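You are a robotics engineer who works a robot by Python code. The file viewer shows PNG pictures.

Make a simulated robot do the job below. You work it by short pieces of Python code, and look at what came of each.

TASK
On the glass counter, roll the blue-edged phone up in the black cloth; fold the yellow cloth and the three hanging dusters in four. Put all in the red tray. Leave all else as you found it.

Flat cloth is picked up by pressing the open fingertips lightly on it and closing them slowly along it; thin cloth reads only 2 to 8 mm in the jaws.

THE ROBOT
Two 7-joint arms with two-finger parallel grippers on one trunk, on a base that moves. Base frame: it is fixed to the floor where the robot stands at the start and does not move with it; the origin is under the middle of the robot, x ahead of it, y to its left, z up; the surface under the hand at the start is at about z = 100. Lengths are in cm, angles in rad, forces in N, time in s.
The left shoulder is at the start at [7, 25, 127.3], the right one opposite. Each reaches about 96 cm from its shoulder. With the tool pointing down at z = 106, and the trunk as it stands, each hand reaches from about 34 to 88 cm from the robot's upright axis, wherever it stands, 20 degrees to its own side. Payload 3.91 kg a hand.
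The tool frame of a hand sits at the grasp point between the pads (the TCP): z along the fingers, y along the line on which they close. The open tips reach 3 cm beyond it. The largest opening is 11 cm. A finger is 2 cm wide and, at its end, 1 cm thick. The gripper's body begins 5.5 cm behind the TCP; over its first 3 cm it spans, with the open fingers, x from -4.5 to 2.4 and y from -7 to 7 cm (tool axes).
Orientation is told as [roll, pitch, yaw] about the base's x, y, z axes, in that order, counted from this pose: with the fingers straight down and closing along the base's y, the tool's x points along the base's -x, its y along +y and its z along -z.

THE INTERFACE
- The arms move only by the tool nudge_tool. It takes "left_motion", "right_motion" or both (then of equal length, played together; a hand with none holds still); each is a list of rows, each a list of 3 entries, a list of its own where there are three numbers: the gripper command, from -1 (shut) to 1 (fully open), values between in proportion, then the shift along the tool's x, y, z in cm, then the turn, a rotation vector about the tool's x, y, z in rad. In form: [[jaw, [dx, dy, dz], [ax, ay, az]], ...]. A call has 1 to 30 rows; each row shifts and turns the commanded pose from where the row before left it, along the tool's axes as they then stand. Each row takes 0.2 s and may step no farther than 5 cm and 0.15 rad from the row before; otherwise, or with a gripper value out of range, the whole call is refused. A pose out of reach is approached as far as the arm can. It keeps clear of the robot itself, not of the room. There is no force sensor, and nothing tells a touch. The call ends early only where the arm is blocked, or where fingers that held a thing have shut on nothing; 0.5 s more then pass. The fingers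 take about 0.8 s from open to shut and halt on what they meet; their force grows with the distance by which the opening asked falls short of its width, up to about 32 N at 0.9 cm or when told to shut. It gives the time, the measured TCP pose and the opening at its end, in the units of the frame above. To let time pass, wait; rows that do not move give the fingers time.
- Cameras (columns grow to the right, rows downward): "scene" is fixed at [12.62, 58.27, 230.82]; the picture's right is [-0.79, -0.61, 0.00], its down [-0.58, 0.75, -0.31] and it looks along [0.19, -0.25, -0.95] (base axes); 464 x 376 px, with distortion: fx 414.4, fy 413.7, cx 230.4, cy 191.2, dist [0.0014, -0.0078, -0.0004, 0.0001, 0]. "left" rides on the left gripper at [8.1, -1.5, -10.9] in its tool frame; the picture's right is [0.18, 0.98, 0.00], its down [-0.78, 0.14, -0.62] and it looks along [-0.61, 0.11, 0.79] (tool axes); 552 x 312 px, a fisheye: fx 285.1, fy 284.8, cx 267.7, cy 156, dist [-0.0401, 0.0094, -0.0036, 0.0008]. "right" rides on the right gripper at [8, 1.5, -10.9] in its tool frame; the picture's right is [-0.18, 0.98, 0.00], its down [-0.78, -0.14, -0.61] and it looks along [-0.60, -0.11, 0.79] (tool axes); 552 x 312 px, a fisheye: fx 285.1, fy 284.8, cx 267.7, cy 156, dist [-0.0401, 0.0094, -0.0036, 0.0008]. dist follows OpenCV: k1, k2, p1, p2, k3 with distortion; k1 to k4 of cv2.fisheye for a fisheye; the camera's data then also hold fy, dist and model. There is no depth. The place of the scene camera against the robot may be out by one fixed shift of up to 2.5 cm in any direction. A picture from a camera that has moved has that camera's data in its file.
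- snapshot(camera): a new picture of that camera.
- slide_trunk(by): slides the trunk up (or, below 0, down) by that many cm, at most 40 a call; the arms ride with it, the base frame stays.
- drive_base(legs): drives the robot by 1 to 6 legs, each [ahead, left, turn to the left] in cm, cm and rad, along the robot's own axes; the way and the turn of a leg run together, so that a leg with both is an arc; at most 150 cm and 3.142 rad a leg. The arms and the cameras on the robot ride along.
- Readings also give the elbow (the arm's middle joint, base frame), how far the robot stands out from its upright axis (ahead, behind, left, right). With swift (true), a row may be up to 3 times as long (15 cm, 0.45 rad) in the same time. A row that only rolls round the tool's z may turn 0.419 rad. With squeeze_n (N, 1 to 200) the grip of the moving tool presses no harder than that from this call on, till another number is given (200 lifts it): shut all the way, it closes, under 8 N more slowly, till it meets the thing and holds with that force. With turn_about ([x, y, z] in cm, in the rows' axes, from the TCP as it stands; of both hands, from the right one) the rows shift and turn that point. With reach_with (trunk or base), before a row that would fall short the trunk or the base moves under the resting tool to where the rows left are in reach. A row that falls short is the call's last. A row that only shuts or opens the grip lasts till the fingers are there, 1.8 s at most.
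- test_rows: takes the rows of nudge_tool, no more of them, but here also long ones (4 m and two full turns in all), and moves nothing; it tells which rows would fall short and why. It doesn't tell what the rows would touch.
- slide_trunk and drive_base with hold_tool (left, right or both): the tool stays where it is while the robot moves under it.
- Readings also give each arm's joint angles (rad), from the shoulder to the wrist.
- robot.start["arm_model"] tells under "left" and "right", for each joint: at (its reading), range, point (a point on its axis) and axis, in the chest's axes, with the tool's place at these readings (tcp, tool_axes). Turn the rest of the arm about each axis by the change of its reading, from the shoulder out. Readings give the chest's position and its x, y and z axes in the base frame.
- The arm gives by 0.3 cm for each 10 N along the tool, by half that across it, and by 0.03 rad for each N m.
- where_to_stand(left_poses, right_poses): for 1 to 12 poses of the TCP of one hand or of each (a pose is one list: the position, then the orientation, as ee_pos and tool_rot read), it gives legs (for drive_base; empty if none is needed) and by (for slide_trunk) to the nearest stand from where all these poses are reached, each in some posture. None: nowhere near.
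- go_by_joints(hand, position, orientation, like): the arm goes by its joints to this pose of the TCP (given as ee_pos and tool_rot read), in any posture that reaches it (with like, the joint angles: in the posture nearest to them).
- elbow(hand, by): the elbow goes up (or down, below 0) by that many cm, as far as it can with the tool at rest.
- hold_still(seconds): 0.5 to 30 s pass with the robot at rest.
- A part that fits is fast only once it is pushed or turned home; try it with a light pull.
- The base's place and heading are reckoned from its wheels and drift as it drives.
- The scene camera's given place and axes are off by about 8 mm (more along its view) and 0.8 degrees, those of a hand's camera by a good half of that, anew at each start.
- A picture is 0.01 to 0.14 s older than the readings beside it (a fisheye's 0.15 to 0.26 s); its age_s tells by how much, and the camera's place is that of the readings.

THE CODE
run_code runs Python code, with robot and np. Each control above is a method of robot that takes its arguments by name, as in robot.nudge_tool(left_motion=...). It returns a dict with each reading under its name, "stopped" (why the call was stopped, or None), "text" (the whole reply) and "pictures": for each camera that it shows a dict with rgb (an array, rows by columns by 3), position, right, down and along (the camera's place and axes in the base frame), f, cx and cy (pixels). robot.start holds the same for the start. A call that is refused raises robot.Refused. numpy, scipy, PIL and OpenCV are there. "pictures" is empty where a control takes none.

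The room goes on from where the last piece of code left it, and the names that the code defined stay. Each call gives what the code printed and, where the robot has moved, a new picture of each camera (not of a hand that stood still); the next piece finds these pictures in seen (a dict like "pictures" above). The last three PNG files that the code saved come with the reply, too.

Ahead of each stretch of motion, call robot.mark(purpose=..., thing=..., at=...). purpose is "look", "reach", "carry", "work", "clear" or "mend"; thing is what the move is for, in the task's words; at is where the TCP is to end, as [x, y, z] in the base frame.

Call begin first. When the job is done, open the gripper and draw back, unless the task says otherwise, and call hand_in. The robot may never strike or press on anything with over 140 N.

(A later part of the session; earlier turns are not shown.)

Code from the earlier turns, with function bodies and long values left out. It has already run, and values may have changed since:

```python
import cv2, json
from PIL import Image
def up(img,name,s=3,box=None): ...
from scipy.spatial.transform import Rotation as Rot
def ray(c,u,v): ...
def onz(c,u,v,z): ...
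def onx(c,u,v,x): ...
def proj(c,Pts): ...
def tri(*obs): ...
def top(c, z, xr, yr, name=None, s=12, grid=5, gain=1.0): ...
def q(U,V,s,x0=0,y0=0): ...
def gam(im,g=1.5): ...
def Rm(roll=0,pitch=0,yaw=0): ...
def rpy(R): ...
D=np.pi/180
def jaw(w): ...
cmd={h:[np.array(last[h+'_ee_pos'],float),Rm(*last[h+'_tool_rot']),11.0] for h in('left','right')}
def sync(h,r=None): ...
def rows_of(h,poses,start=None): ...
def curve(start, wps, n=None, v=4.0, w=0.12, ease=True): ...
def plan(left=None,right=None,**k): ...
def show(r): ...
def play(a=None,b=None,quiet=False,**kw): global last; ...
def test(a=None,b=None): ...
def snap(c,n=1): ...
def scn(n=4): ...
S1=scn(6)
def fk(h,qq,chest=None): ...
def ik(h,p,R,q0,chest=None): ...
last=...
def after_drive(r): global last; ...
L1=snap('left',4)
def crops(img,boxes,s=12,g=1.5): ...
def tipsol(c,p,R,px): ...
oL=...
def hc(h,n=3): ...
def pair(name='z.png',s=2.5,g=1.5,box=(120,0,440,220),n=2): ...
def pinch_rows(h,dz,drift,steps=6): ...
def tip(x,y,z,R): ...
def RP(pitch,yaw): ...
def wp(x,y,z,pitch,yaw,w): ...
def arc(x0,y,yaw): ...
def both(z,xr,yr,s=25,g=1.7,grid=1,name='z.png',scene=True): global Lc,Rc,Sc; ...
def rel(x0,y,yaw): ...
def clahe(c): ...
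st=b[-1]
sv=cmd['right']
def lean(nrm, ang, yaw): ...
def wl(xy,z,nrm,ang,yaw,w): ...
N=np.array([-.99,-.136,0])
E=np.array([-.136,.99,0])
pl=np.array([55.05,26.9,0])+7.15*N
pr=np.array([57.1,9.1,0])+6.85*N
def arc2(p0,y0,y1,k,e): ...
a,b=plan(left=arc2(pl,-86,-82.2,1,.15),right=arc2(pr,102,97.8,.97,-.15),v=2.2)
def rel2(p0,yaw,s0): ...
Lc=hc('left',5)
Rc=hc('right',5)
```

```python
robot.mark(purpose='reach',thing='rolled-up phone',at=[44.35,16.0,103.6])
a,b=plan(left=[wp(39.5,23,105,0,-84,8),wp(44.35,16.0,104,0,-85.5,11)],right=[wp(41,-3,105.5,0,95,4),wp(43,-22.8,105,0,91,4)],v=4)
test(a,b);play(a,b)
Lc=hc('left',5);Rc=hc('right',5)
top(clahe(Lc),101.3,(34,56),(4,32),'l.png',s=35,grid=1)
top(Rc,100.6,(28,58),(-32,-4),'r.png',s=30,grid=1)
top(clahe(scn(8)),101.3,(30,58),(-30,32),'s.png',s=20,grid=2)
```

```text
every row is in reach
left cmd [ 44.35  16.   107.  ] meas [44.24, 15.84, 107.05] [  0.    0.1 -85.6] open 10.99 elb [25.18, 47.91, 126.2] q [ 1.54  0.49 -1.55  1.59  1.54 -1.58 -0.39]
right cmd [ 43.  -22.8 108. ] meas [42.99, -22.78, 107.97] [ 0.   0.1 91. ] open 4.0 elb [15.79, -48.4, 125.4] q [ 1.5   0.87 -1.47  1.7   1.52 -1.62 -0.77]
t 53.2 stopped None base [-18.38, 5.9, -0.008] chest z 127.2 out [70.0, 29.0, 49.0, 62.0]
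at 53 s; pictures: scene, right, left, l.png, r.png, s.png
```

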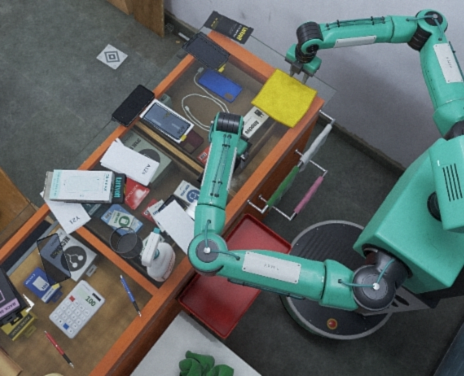

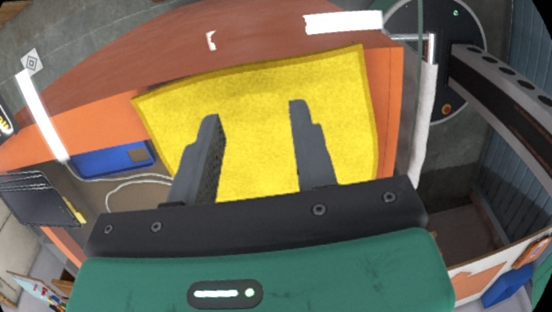

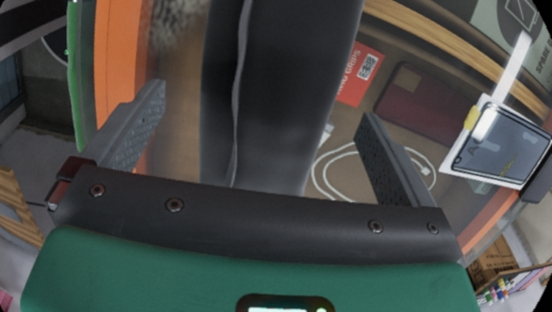

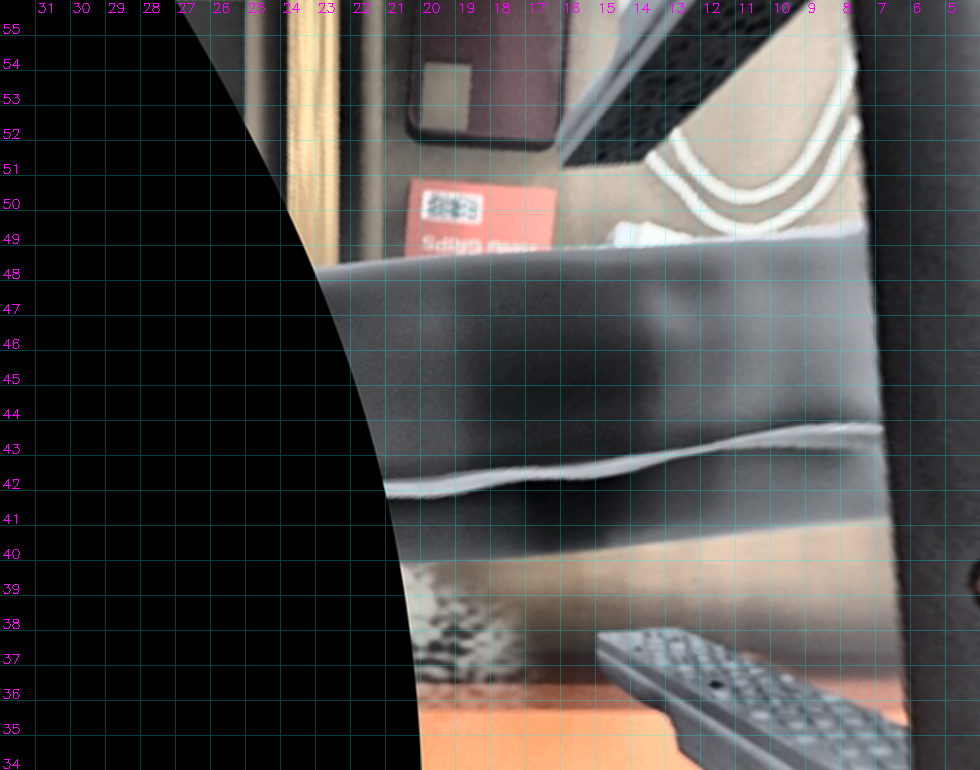

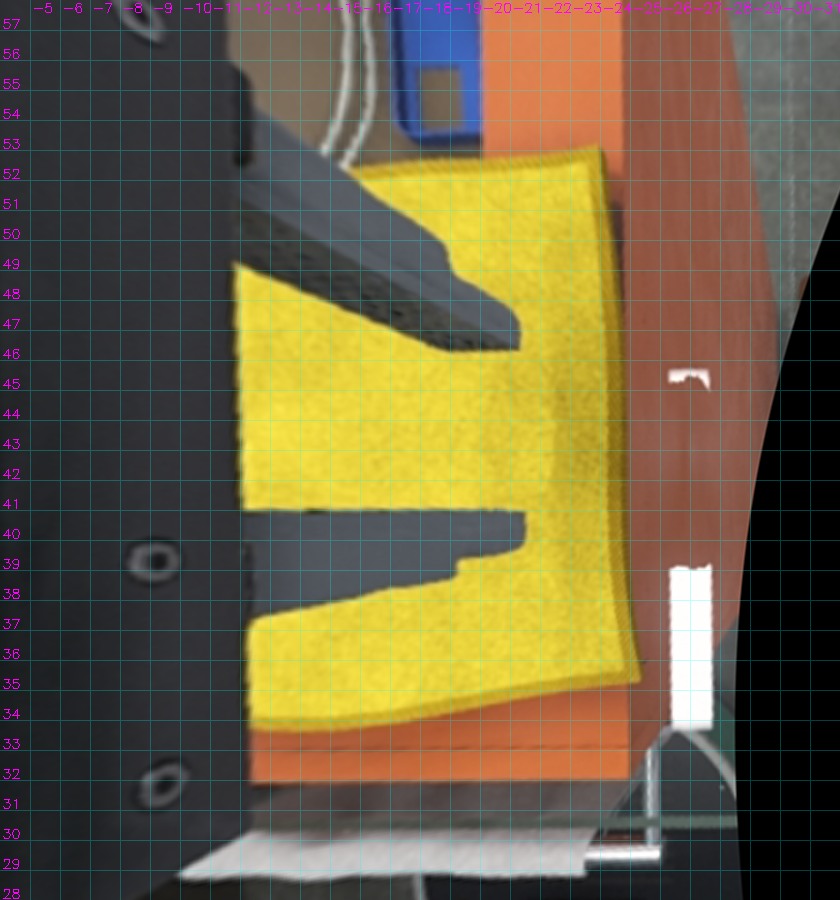

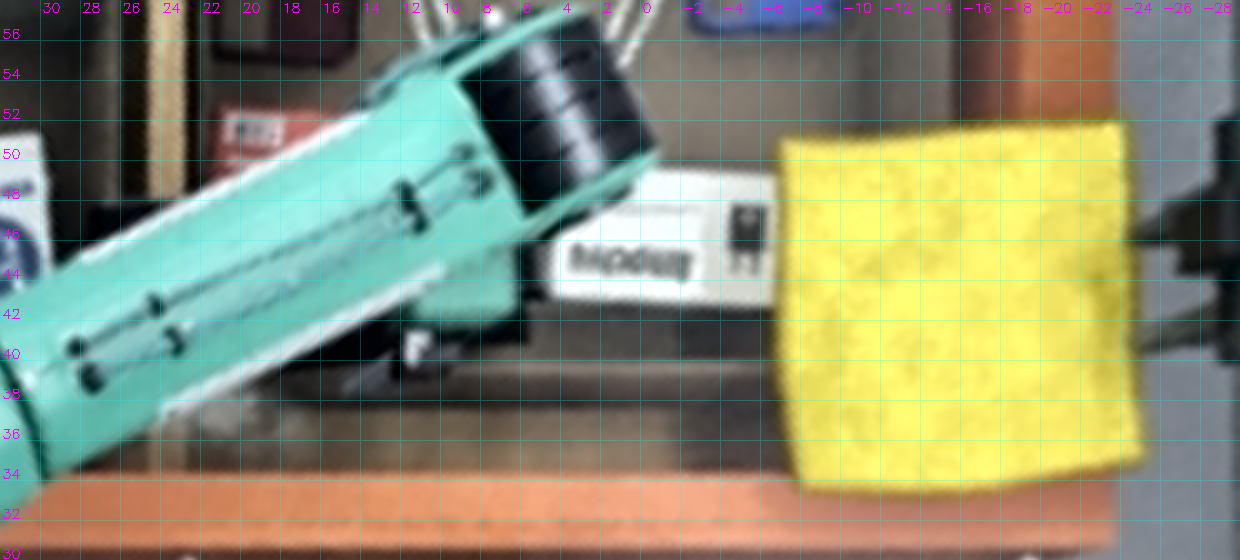

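```python
a,b=plan(left=[wp(44.65,16.2,102,0,-84.7,10.6),wp(44.65,16.2,100.55,0,-84.7,10.4)],v=1.6)
play(a,None,quiet=True); print(last['left_ee_pos'])
Lc=hc('left',2); top(clahe(Lc),101.3,(34,56),(4,32),'l.png',s=25,grid=1)
# check that the roll still lies between the fingers before closing
g=top(Lc,101.3,(38,51),(17,20),None,s=10,grid=0).astype(int); print((g.max(2)-g.min(2)).mean(1).round()[::5])
```

```text
[44.58, 16.01, 103.62]
[ 5. 13. 47. 47. 90.  7.  6.  5.  5.  5.  5.  5.  5.  4.  4.  4.  4.  8.
  4.  4.  4.  5. 31. 23. 16.  9.]
at 54 s; pictures: scene, left, l.png
```

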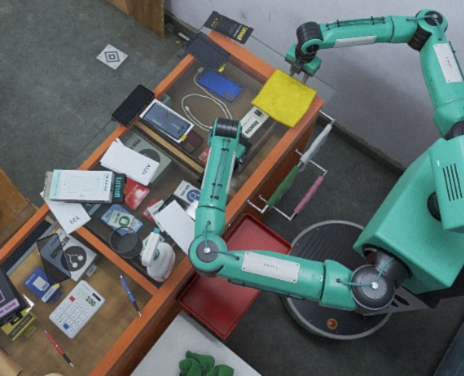

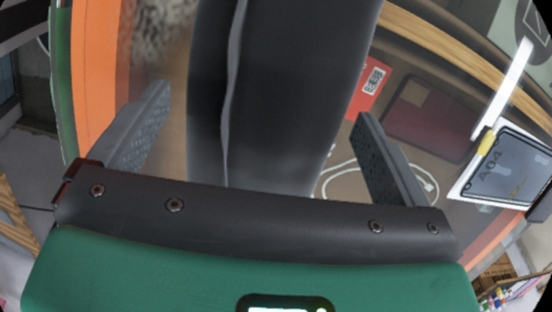

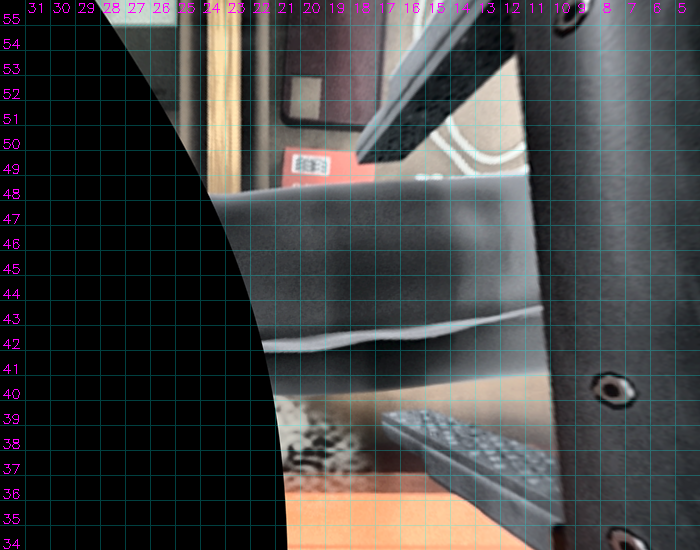

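```python
robot.mark(purpose='carry',thing='rolled-up phone',at=[19.3,48,89])
p,R,_=cmd['left']
play([(p,R,9.2),(p,R,0)],None,squeeze_n=24,quiet=True); print(last['left_opening'])
a,b=plan(left=[wp(44.5,16.3,102.5,0,-84.7,0),wp(41,18,105,0,-85.5,0)],v=2.2)
play(a,None)
```

```text
7.8
left cmd [ 41.  18. 108.] meas [40.87, 17.78, 108.04] [  0.    0.  -85.4] open 7.8 elb [23.58, 50.89, 126.71] q [ 1.56  0.58 -1.54  1.73  1.56 -1.59 -0.33]
right cmd [ 43.  -22.8 108. ] meas [43.02, -22.81, 107.95] [ 0.   0.1 91. ] open 4.0 elb [15.79, -48.4, 125.4] q [ 1.5   0.87 -1.47  1.7   1.52 -1.62 -0.77]
t 57.2 stopped None base [-18.38, 5.9, -0.008] chest z 127.15 out [67.0, 29.0, 52.0, 62.0]
at 57 s; pictures: scene, left
```

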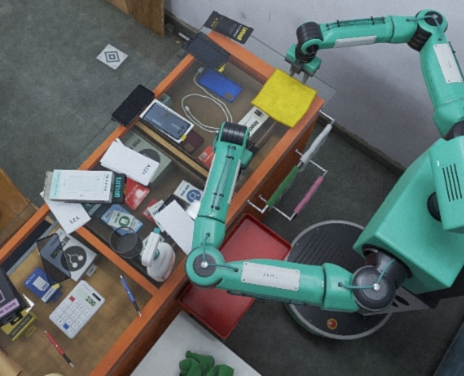

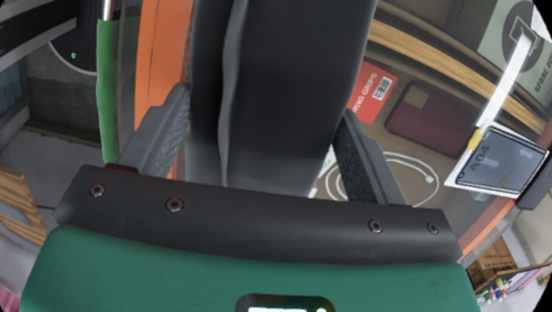

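```python
print('crumpled cloth',tri((L1,*q(1215,150,2.5)),(S1,*q(566,1058,3))))
print('table edge', [ (z,onz(L1,*q(1358,338,2.5),z)[0].round(1), onz(S1,*q(400,1125,3),z)[0].round(1)) for z in (60,70,80,90)])
qq=np.array(last['left_joint angles'])
for p in [(19.3,46,100),(19.3,48,88),(19.3,31,88)]:
    x,e=ik('left',np.array(p,float),Rm(yaw=-90*D),qq);print(p,x.round(2),fk('left',x)[2][3].round(0))
a,b=plan(left=[wp(26,26,105,0,-88,0),wp(19.8,39,102,0,-90,0),wp(19.5,46,96,0,-90,0)],v=3.6)
test(a,None);play(a,None)
Lc=hc('left',4);up(gam(Lc['rgb'],1.2),'l.png',2.5)
```

```text
crumpled cloth (array([15.45, 72.05, 83.61]), [0.81, 0.81])
table edge [(60, np.float64(32.1), np.float64(28.8)), (70, np.float64(29.3), np.float64(27.7)), (80, np.float64(26.6), np.float64(26.6)), (90, np.float64(23.8), np.float64(25.5))]
(19.3, 46, 100) [ 1.41  1.52 -1.68  2.31  1.38 -1.38 -0.76] [ -7.  71. 126.]
(19.3, 48, 88) [ 1.24  1.44 -1.85  2.15  1.17 -1.1  -0.76] [ -5.  70. 124.]
(19.3, 31, 88) [ 1.22  1.04 -1.85  2.26  1.05 -1.26 -0.24] [  9.  65. 119.]
every row is in reach
left cmd [19.5 46.  99. ] meas [19.45, 45.86, 99.09] [  0.    0.2 -89.9] open 7.8 elb [-7.0, 70.8, 126.31] q [ 1.35  1.52 -1.65  2.31  1.36 -1.36 -0.75]
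right cmd [ 43.  -22.8 108. ] meas [43.01, -22.69, 107.97] [ 0.   0.1 91. ] open 4.0 elb [15.89, -48.29, 125.81] q [ 1.51  0.87 -1.49  1.69  1.53 -1.61 -0.77]
t 61.0 stopped None base [-18.38, 5.9, -0.008] chest z 127.28 out [67.0, 29.0, 72.0, 62.0]
at 61 s; pictures: scene, left, l.png
```

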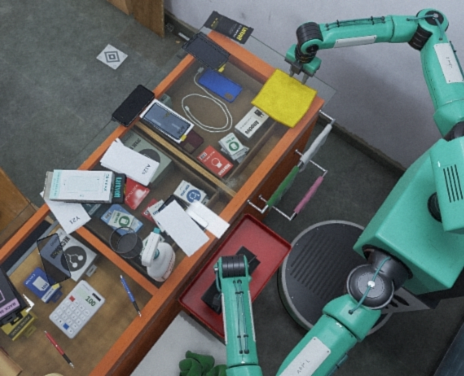

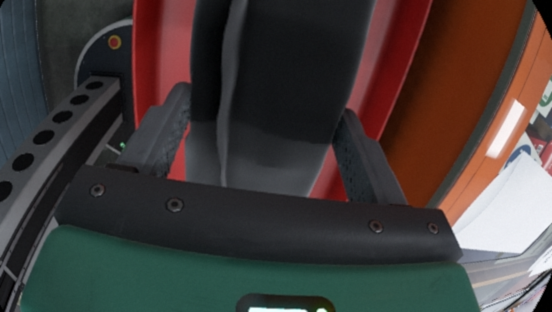

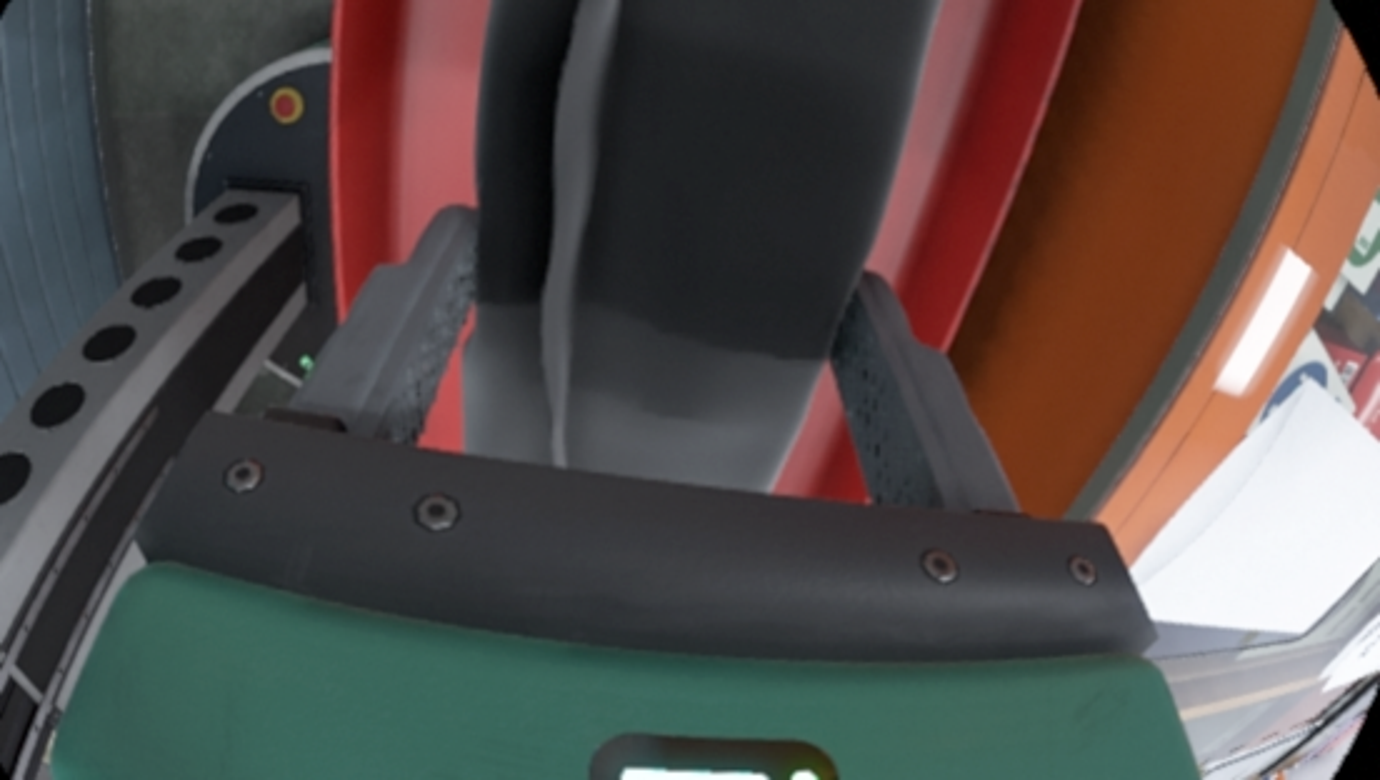

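```python
L1c=dict(L1);L1c['position']=np.array(L1['position'])+Rm(0,0,0)@oL
def xz(*obs):
    A=[];B=[]
    for c,u,v in obs:
        d=ray(c,u,v);o=np.array(c['position']);n=np.array([d[2],-d[0]]);n/=np.linalg.norm(n);A.append(n);B.append(n@o[[0,2]])
    return np.linalg.lstsq(np.array(A),np.array(B),rcond=None)[0].round(2)
print('far rim',xz((L1c,*q(900,247,2.5)),(Lc,*q(1032,130,2.5))))
print('far floor',xz((L1c,*q(900,218,2.5)),(Lc,*q(965,100,2.5))))
print('near rim',xz((L1c,*q(1130,30,2.5)),(Lc,*q(330,100,2.5))))
print('near floor',xz((L1c,*q(1120,38,2.5)),(Lc,*q(398,100,2.5))))
Image.fromarray(np.hstack([top(L1c,z,(5,35),(20,66),None,s=16,grid=2) for z in (84,89)])).save('z.png')
Image.fromarray(np.hstack([top(Lc,z,(5,35),(20,66),None,s=16,grid=2) for z in (84,89)])).save('l.png')
Sc=scn(4);Image.fromarray(np.hstack([top(Sc,z,(5,35),(20,66),None,s=16,grid=2,gain=1.4) for z in (84,89)])).save('s.png')
```

```text
far rim [30.29 89.79]
far floor [29.85 85.29]
near rim [10.03 92.1 ]
near floor [10.69 88.24]
at 61 s; pictures: z.png, l.png, s.png
```

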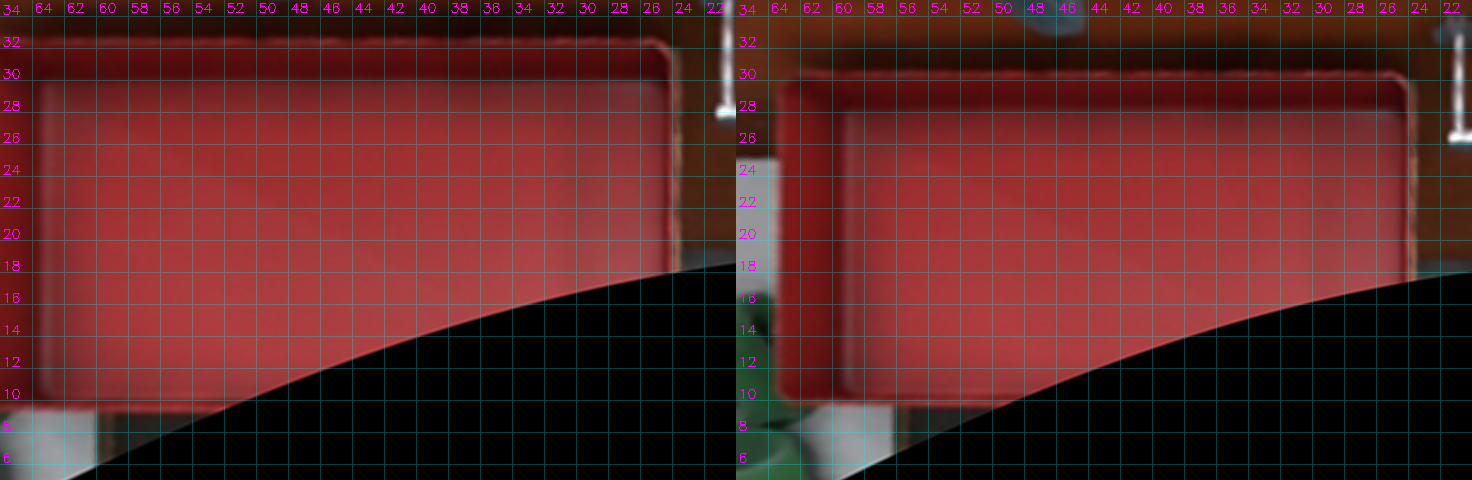

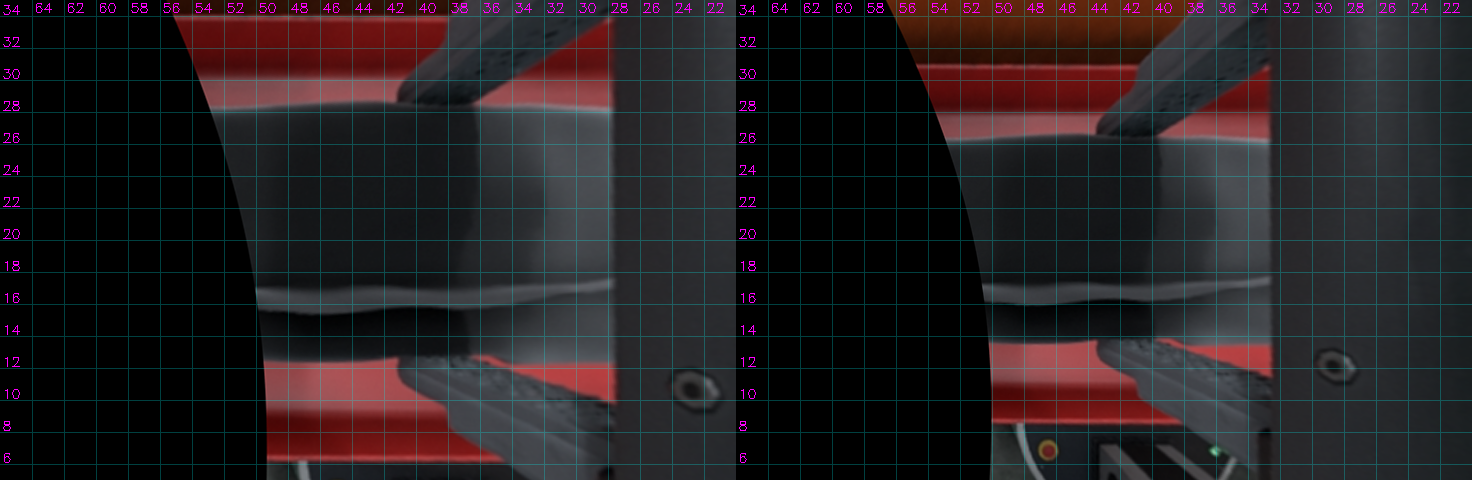

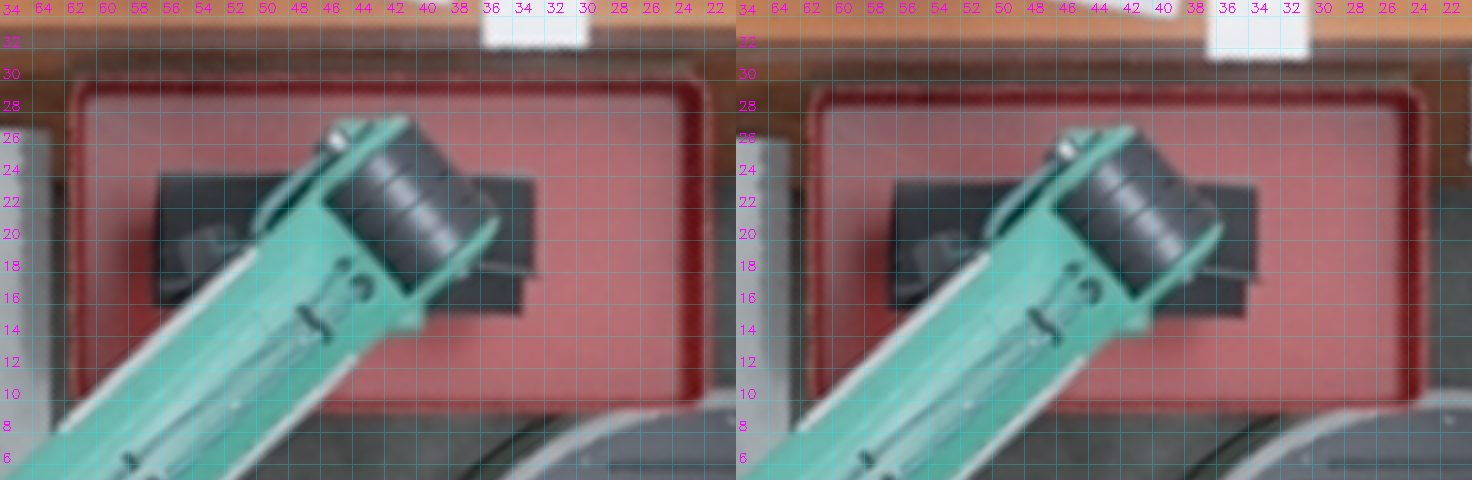

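```python
a,b=plan(left=[wp(21.2,48.2,91,0,-90,0),wp(21.4,48.4,86.9,0,-90,0)],v=2.5)
play(a,None,quiet=True)
for i in range(5):
    e=last['left_ee_pos'][2]-cmd['left'][0][2]; print(cmd['left'][0][2],e)
    if e>.17: break
    p,R,w=cmd['left']; play([(p-[0,0,.4],R,0)],None,quiet=True)
show(last)
```

```text
89.9 0.20999999999999375
left cmd [21.4 48.4 89.9] meas [21.31, 48.2, 90.11] [  0.    0.2 -89.8] open 7.8 elb [-4.4, 70.3, 124.51] q [ 1.2   1.44 -1.72  2.14  1.23 -1.17 -0.79]
right cmd [ 43.  -22.8 108. ] meas [42.96, -22.71, 108.0] [ 0.   0.1 91. ] open 4.0 elb [15.9, -48.38, 125.79] q [ 1.51  0.87 -1.49  1.69  1.53 -1.61 -0.77]
t 62.7 stopped None base [-18.38, 5.9, -0.008] chest z 127.3 out [67.0, 29.0, 72.0, 62.0]
at 63 s; pictures: scene, left
```

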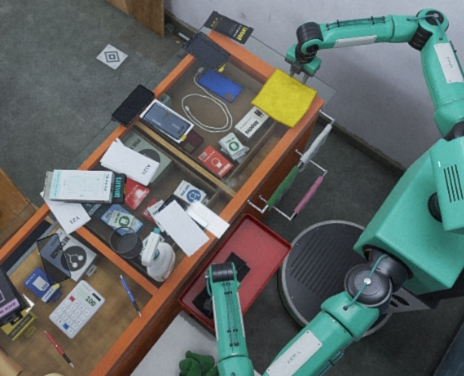

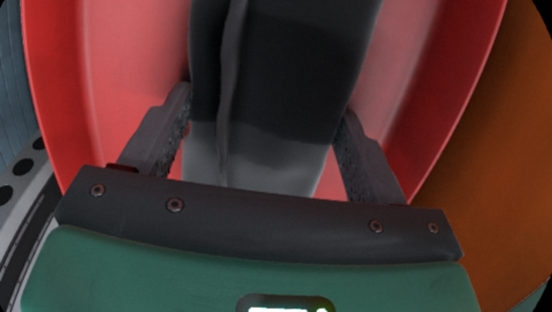

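```python
La=Lc; Lb=hc('left',4)
def edges(c,z,y):
    im=top(c,z,(5,35),(y-1,y+1),None,s=20,grid=0).astype(float).mean(1); g=im[:,1]+im[:,2]
    d=np.gradient(cv2.GaussianBlur(g[:,None],(1,9),2)[:,0]); xs=35-np.arange(len(g))/20
    i1=np.argmax(np.where((xs>27.5)&(xs<32),d,-9)); i2=np.argmin(np.where((xs>8)&(xs<12.3),d,9)); return round(xs[i1],2),round(xs[i2],2)
for z in (85,86,86.5,87,87.5): print(z,edges(La,z,48),edges(Lb,z,48))
```

```text
85 (np.float64(29.75), np.float64(9.75)) (np.float64(30.3), np.float64(9.1))
86 (np.float64(29.25), np.float64(10.1)) (np.float64(29.65), np.float64(9.8))
86.5 (np.float64(29.05), np.float64(10.25)) (np.float64(29.35), np.float64(10.15))
87 (np.float64(28.8), np.float64(10.4)) (np.float64(29.05), np.float64(10.5))
87.5 (np.float64(31.9), np.float64(10.6)) (np.float64(28.7), np.float64(10.85))
at 63 s; pictures: none, as the robot has not moved
```

```python
robot.mark(purpose='clear',thing='rolled-up phone',at=[21,46,100])
p,R,_=cmd['left']
play([(p+[0,0,.15],R,9.4)],None,squeeze_n=200,quiet=True)
a,b=plan(left=[wp(21.3,48.3,91,0,-90,9.4),wp(20.3,42,100,0,-90,8),wp(21,30,105,0,-90,6)],v=4.2)
play(a,None,quiet=True)
Ld=hc('left',4)
robot.mark(purpose='reach',thing='yellow cloth',at=[43,-9.4,103.5])
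a,b=plan(left=[wp(33,9,106,0,-88,4),wp(43,-9.2,103.3,0,-86,3.2)],right=[wp(44,-22.6,103.3,0,94,3.2)],v=4.4)
test(a,b);play(a,b)
Lc=hc('left',4);Rc=hc('right',4)
Image.fromarray(np.hstack([top(Lc,100.7,(30,56),(-18,-2),None,s=35,grid=1),top(Rc,100.7,(30,56),(-29,-13),None,s=35,grid=1)])).save('z.png')
up(gam(Ld['rgb'],1.2),'l.png',2.5)
up(gam(scn(6)['rgb'],1.5),'s.png',7,(165,105,345,345))
```

```text
every row is in reach
left cmd [ 43.   -9.2 106.3] meas [42.91, -9.54, 106.28] [  0.    0.  -86.1] open 3.27 elb [28.5, 25.1, 126.11] q [ 1.54 -0.09 -1.58  1.14  1.54 -1.55 -0.26]
right cmd [ 44.  -22.6 106.3] meas [43.98, -22.68, 106.23] [ 0.  -0.4 93.9] open 3.4 elb [16.31, -47.89, 125.09] q [ 1.49  0.85 -1.5   1.66  1.52 -1.58 -0.83]
t 69.4 stopped None base [-18.38, 5.9, -0.008] chest z 127.14 out [68.0, 29.0, 31.0, 61.0]
at 69 s; pictures: scene, right, left, z.png, l.png, s.png
```

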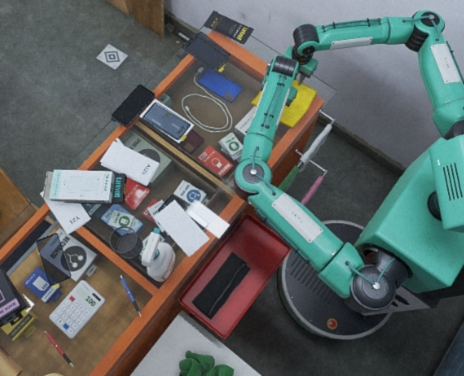

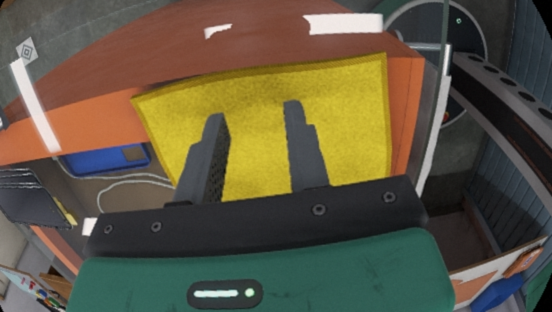

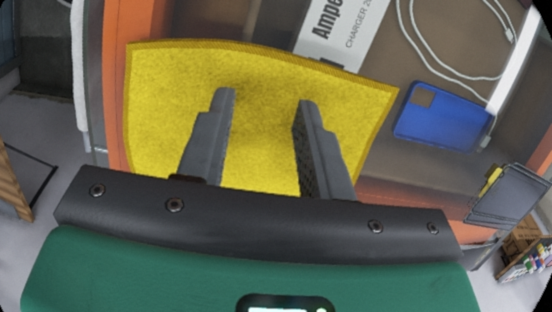

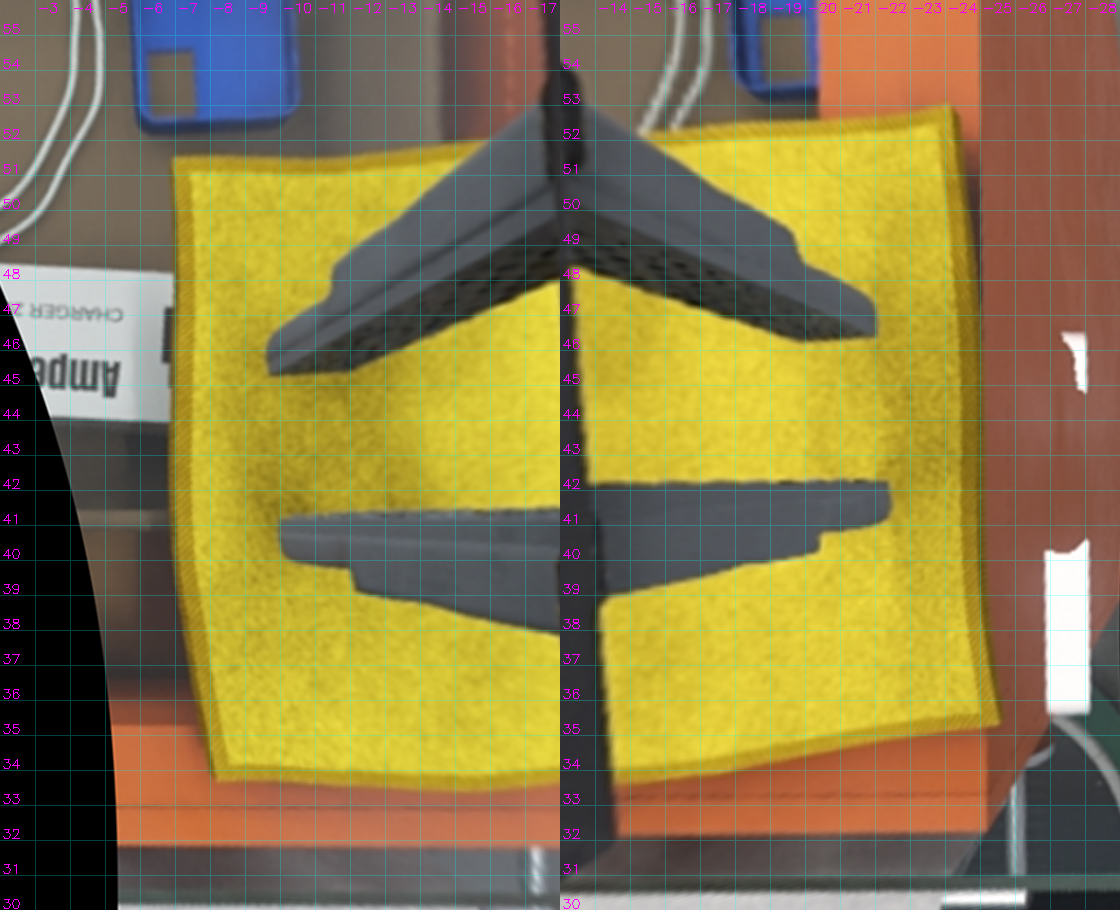

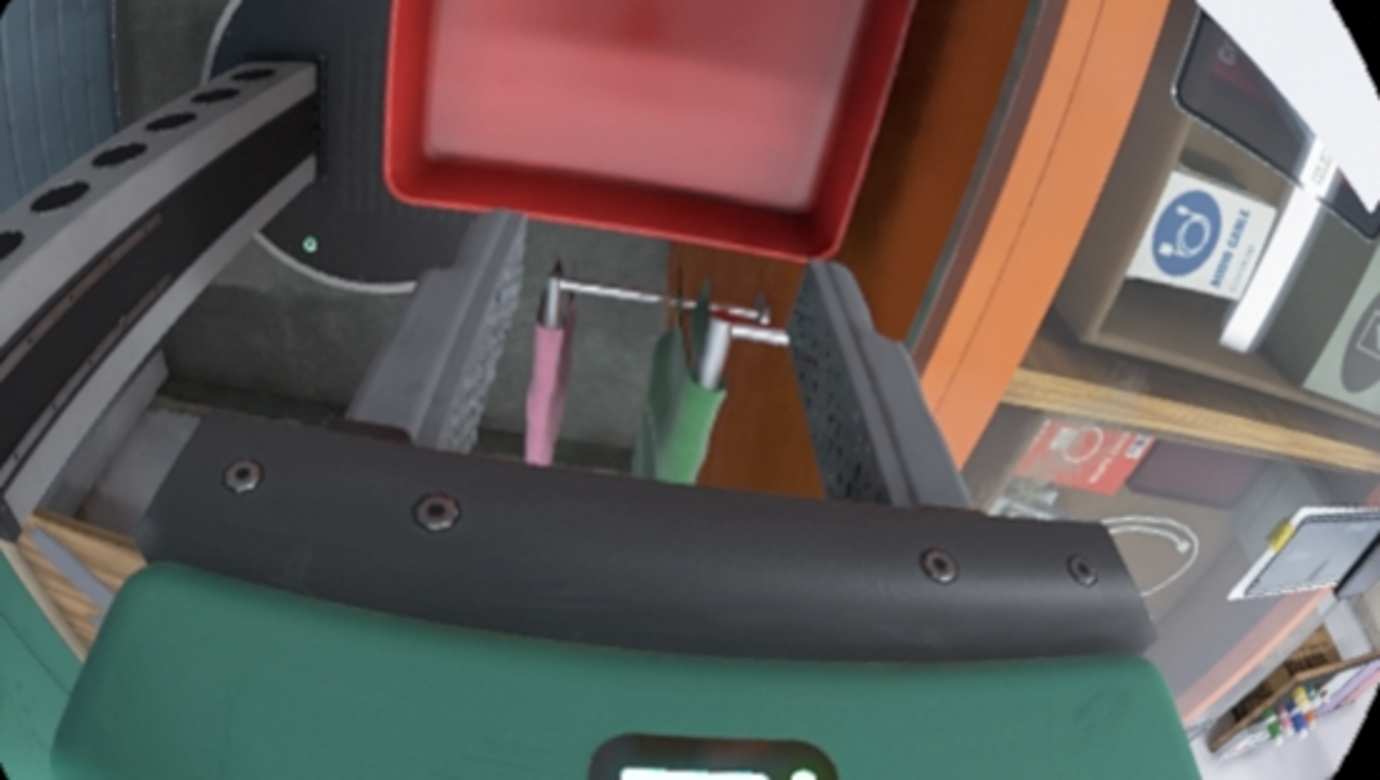

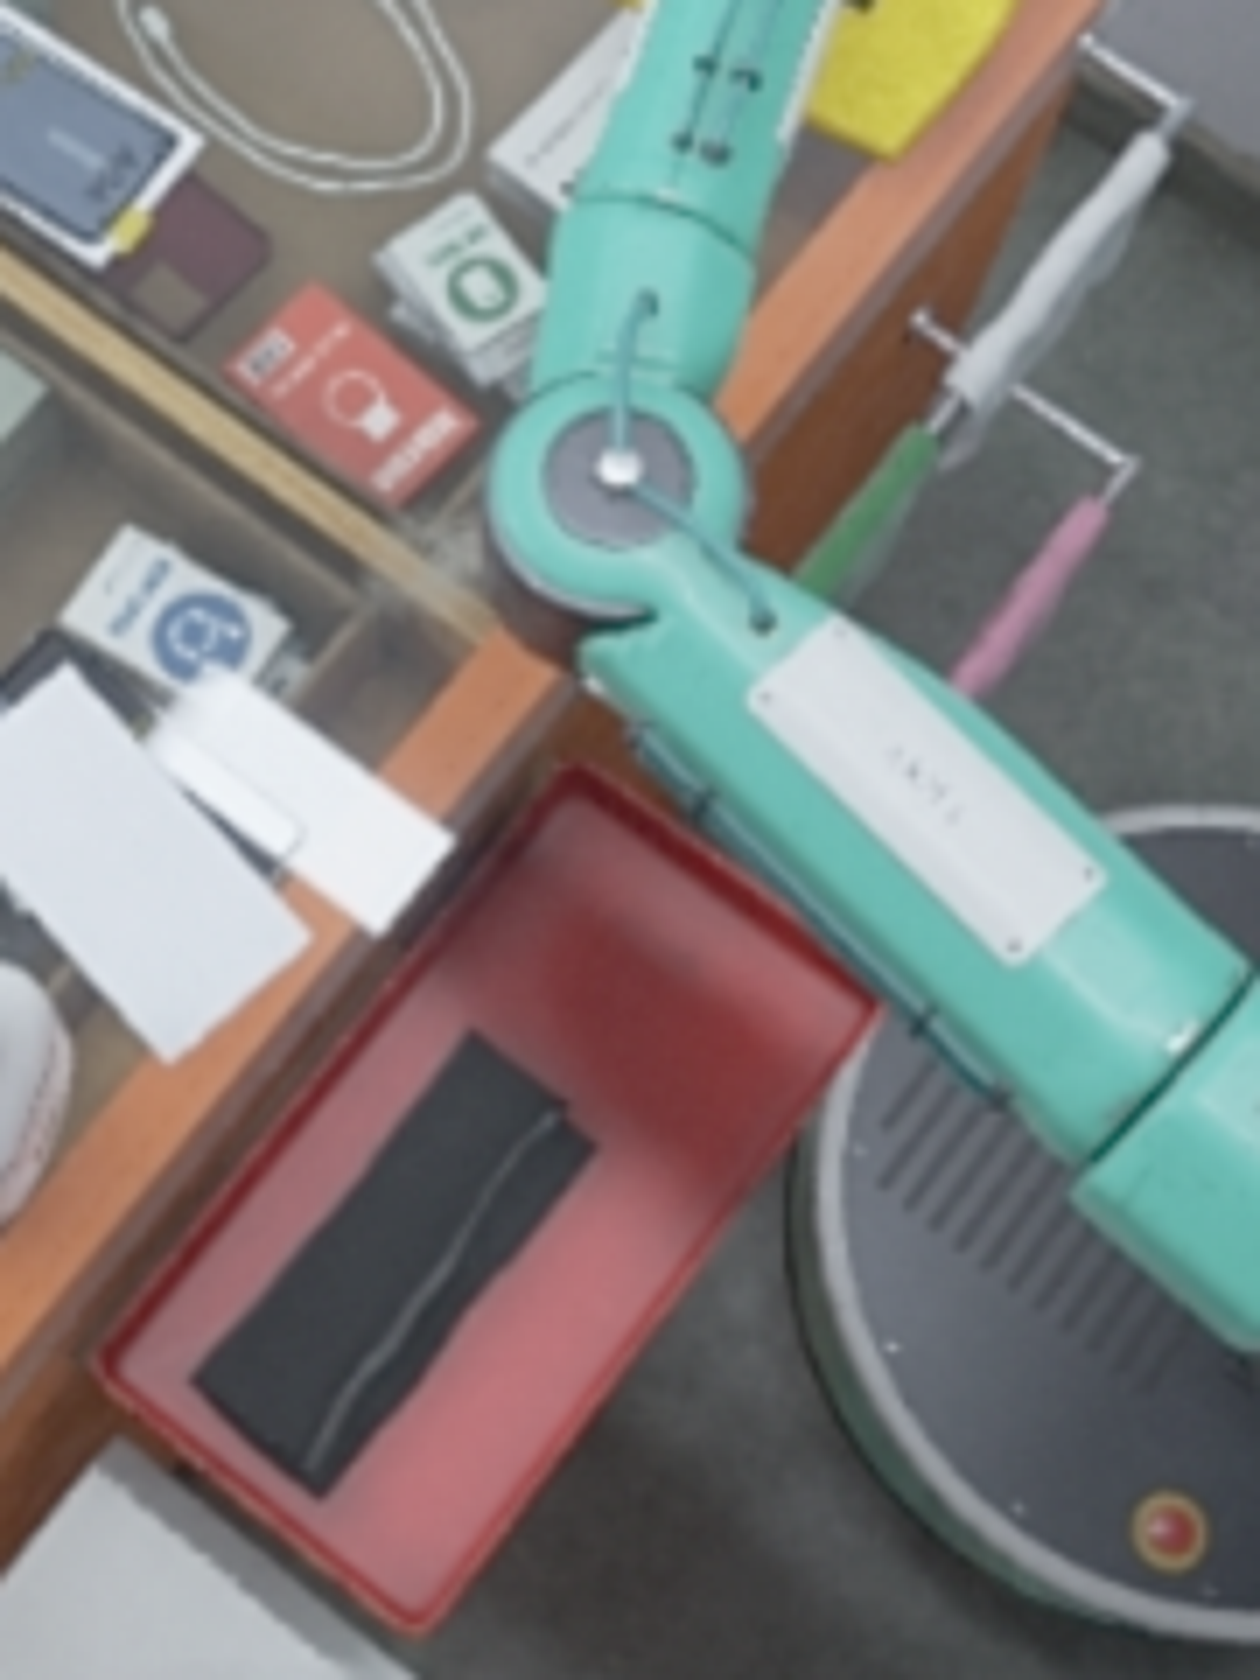

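```python
def resync():
    for h in('left','right'): cmd[h][0]=np.array(last[h+'_ee_pos'],float)
resync()
a,b=plan(left=[wp(42.6,-9.0,101.4,0,-86,3.2)],right=[wp(43.8,-22.9,101.4,0,94,3.2)],n=2)
a+=curve(a[-1],[wp(42.6,-9.0,100.4,0,-86,3.2)],n=2);b+=curve(b[-1],[wp(43.8,-22.9,100.4,0,94,3.2)],n=2)
play(a,b)
def press_to(h,depth=.22):
    # depth of command under the touch height, from the last reading
    e=last[h+'_ee_pos'][2]-cmd[h][0][2]
    return -(depth-e) if e>.08 else -depth-.05
robot.mark(purpose='work',thing='yellow cloth',at=[43.8,-22.9,103.4])
play(pinch_rows('left',press_to('left'),[0,0,0]),pinch_rows('right',press_to('right'),[0,0,0]))
pair(g=1.1,box=(90,0,430,220),s=2.3)
```

```text
left cmd [ 42.6  -9.  103.4] meas [42.54, -8.88, 103.7] [  0.1  -0.1 -86. ] open 3.0 elb [28.49, 25.69, 124.6] q [ 1.51 -0.08 -1.59  1.17  1.52 -1.52 -0.25]
right cmd [ 43.8 -22.9 103.4] meas [43.77, -22.84, 103.75] [-0.3  0.  93.9] open 3.1 elb [16.19, -47.92, 124.0] q [ 1.45  0.85 -1.51  1.66  1.48 -1.54 -0.83]
t 70.8 stopped None base [-18.38, 5.9, -0.008] chest z 127.18 out [68.0, 29.0, 31.0, 61.0]
left cmd [ 42.6   -9.   103.48] meas [42.54, -8.91, 103.79] [  0.1  -0.2 -86.1] open 0.76 elb [28.5, 25.8, 124.61] q [ 1.51 -0.08 -1.59  1.17  1.51 -1.52 -0.25]
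right cmd [ 43.8  -22.9  103.53] meas [43.79, -22.82, 103.81] [-0.2 -0.2 93.9] open 0.65 elb [16.19, -47.89, 123.89] q [ 1.45  0.85 -1.51  1.66  1.48 -1.55 -0.84]
t 82.6 stopped None base [-18.38, 5.9, -0.008] chest z 127.16 out [68.0, 29.0, 31.0, 61.0]
at 83 s; pictures: scene, right, left, z.png
```

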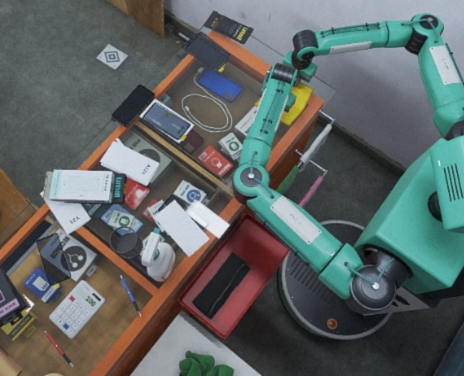

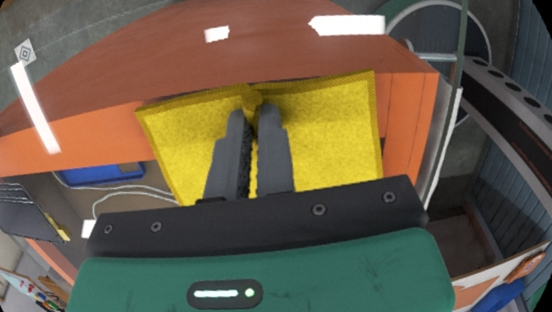

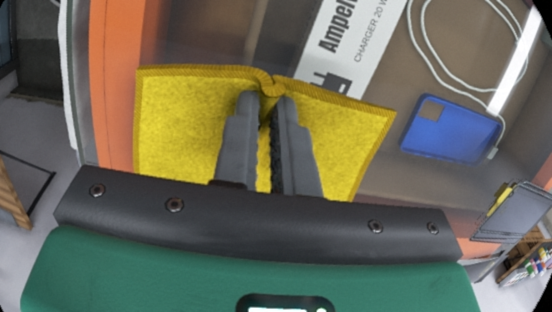

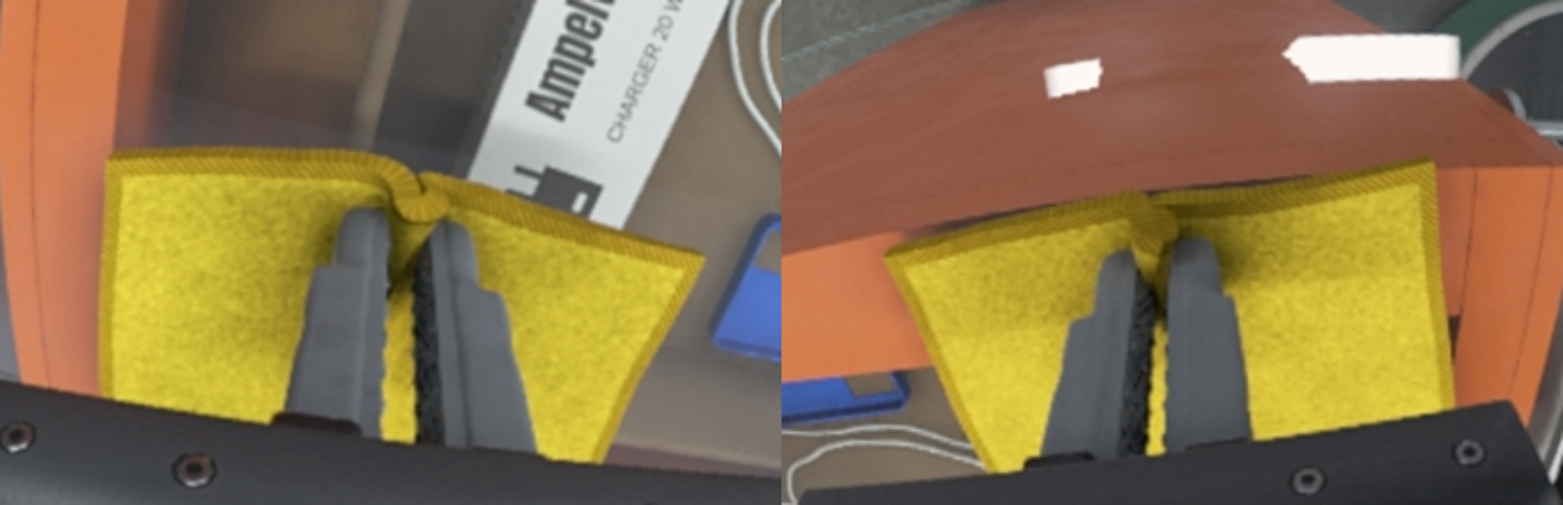

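```python
a,b=plan(left=[wp(42.8,-8.4,104,0,-87,0),wp(45,-2,109,0,-89,0),wp(47,5,110.3,0,-90,0)],right=[wp(43.7,-22.4,104,0,93,0),wp(45.3,-16.05,109,0,91,0),wp(47,-9.05,110.3,0,90,0)],v=2.6)
test(a,b);play(a,b)
pair(g=1.1,box=(90,0,430,220),s=2.3)
up(gam(scn(4)['rgb'],1.2),'s.png',7,(180,60,340,200))
```

```text
every row is in reach
left cmd [ 47.    5.  113.3] meas [46.96, 5.14, 113.39] [  0.    0.  -89.8] open 0.43 elb [28.41, 37.48, 129.38] q [ 1.62  0.22 -1.5   1.33  1.6  -1.66 -0.45]
right cmd [ 47.    -9.05 113.3 ] meas [46.99, -8.95, 113.41] [ 0.1 -0.3 90.2] open 0.43 elb [23.89, -37.99, 128.01] q [ 1.59  0.54 -1.45  1.51  1.58 -1.7  -0.61]
t 85.0 stopped None base [-18.38, 5.9, -0.008] chest z 127.16 out [71.0, 29.0, 39.0, 52.0]
at 85 s; pictures: scene, right, left, z.png, s.png
```

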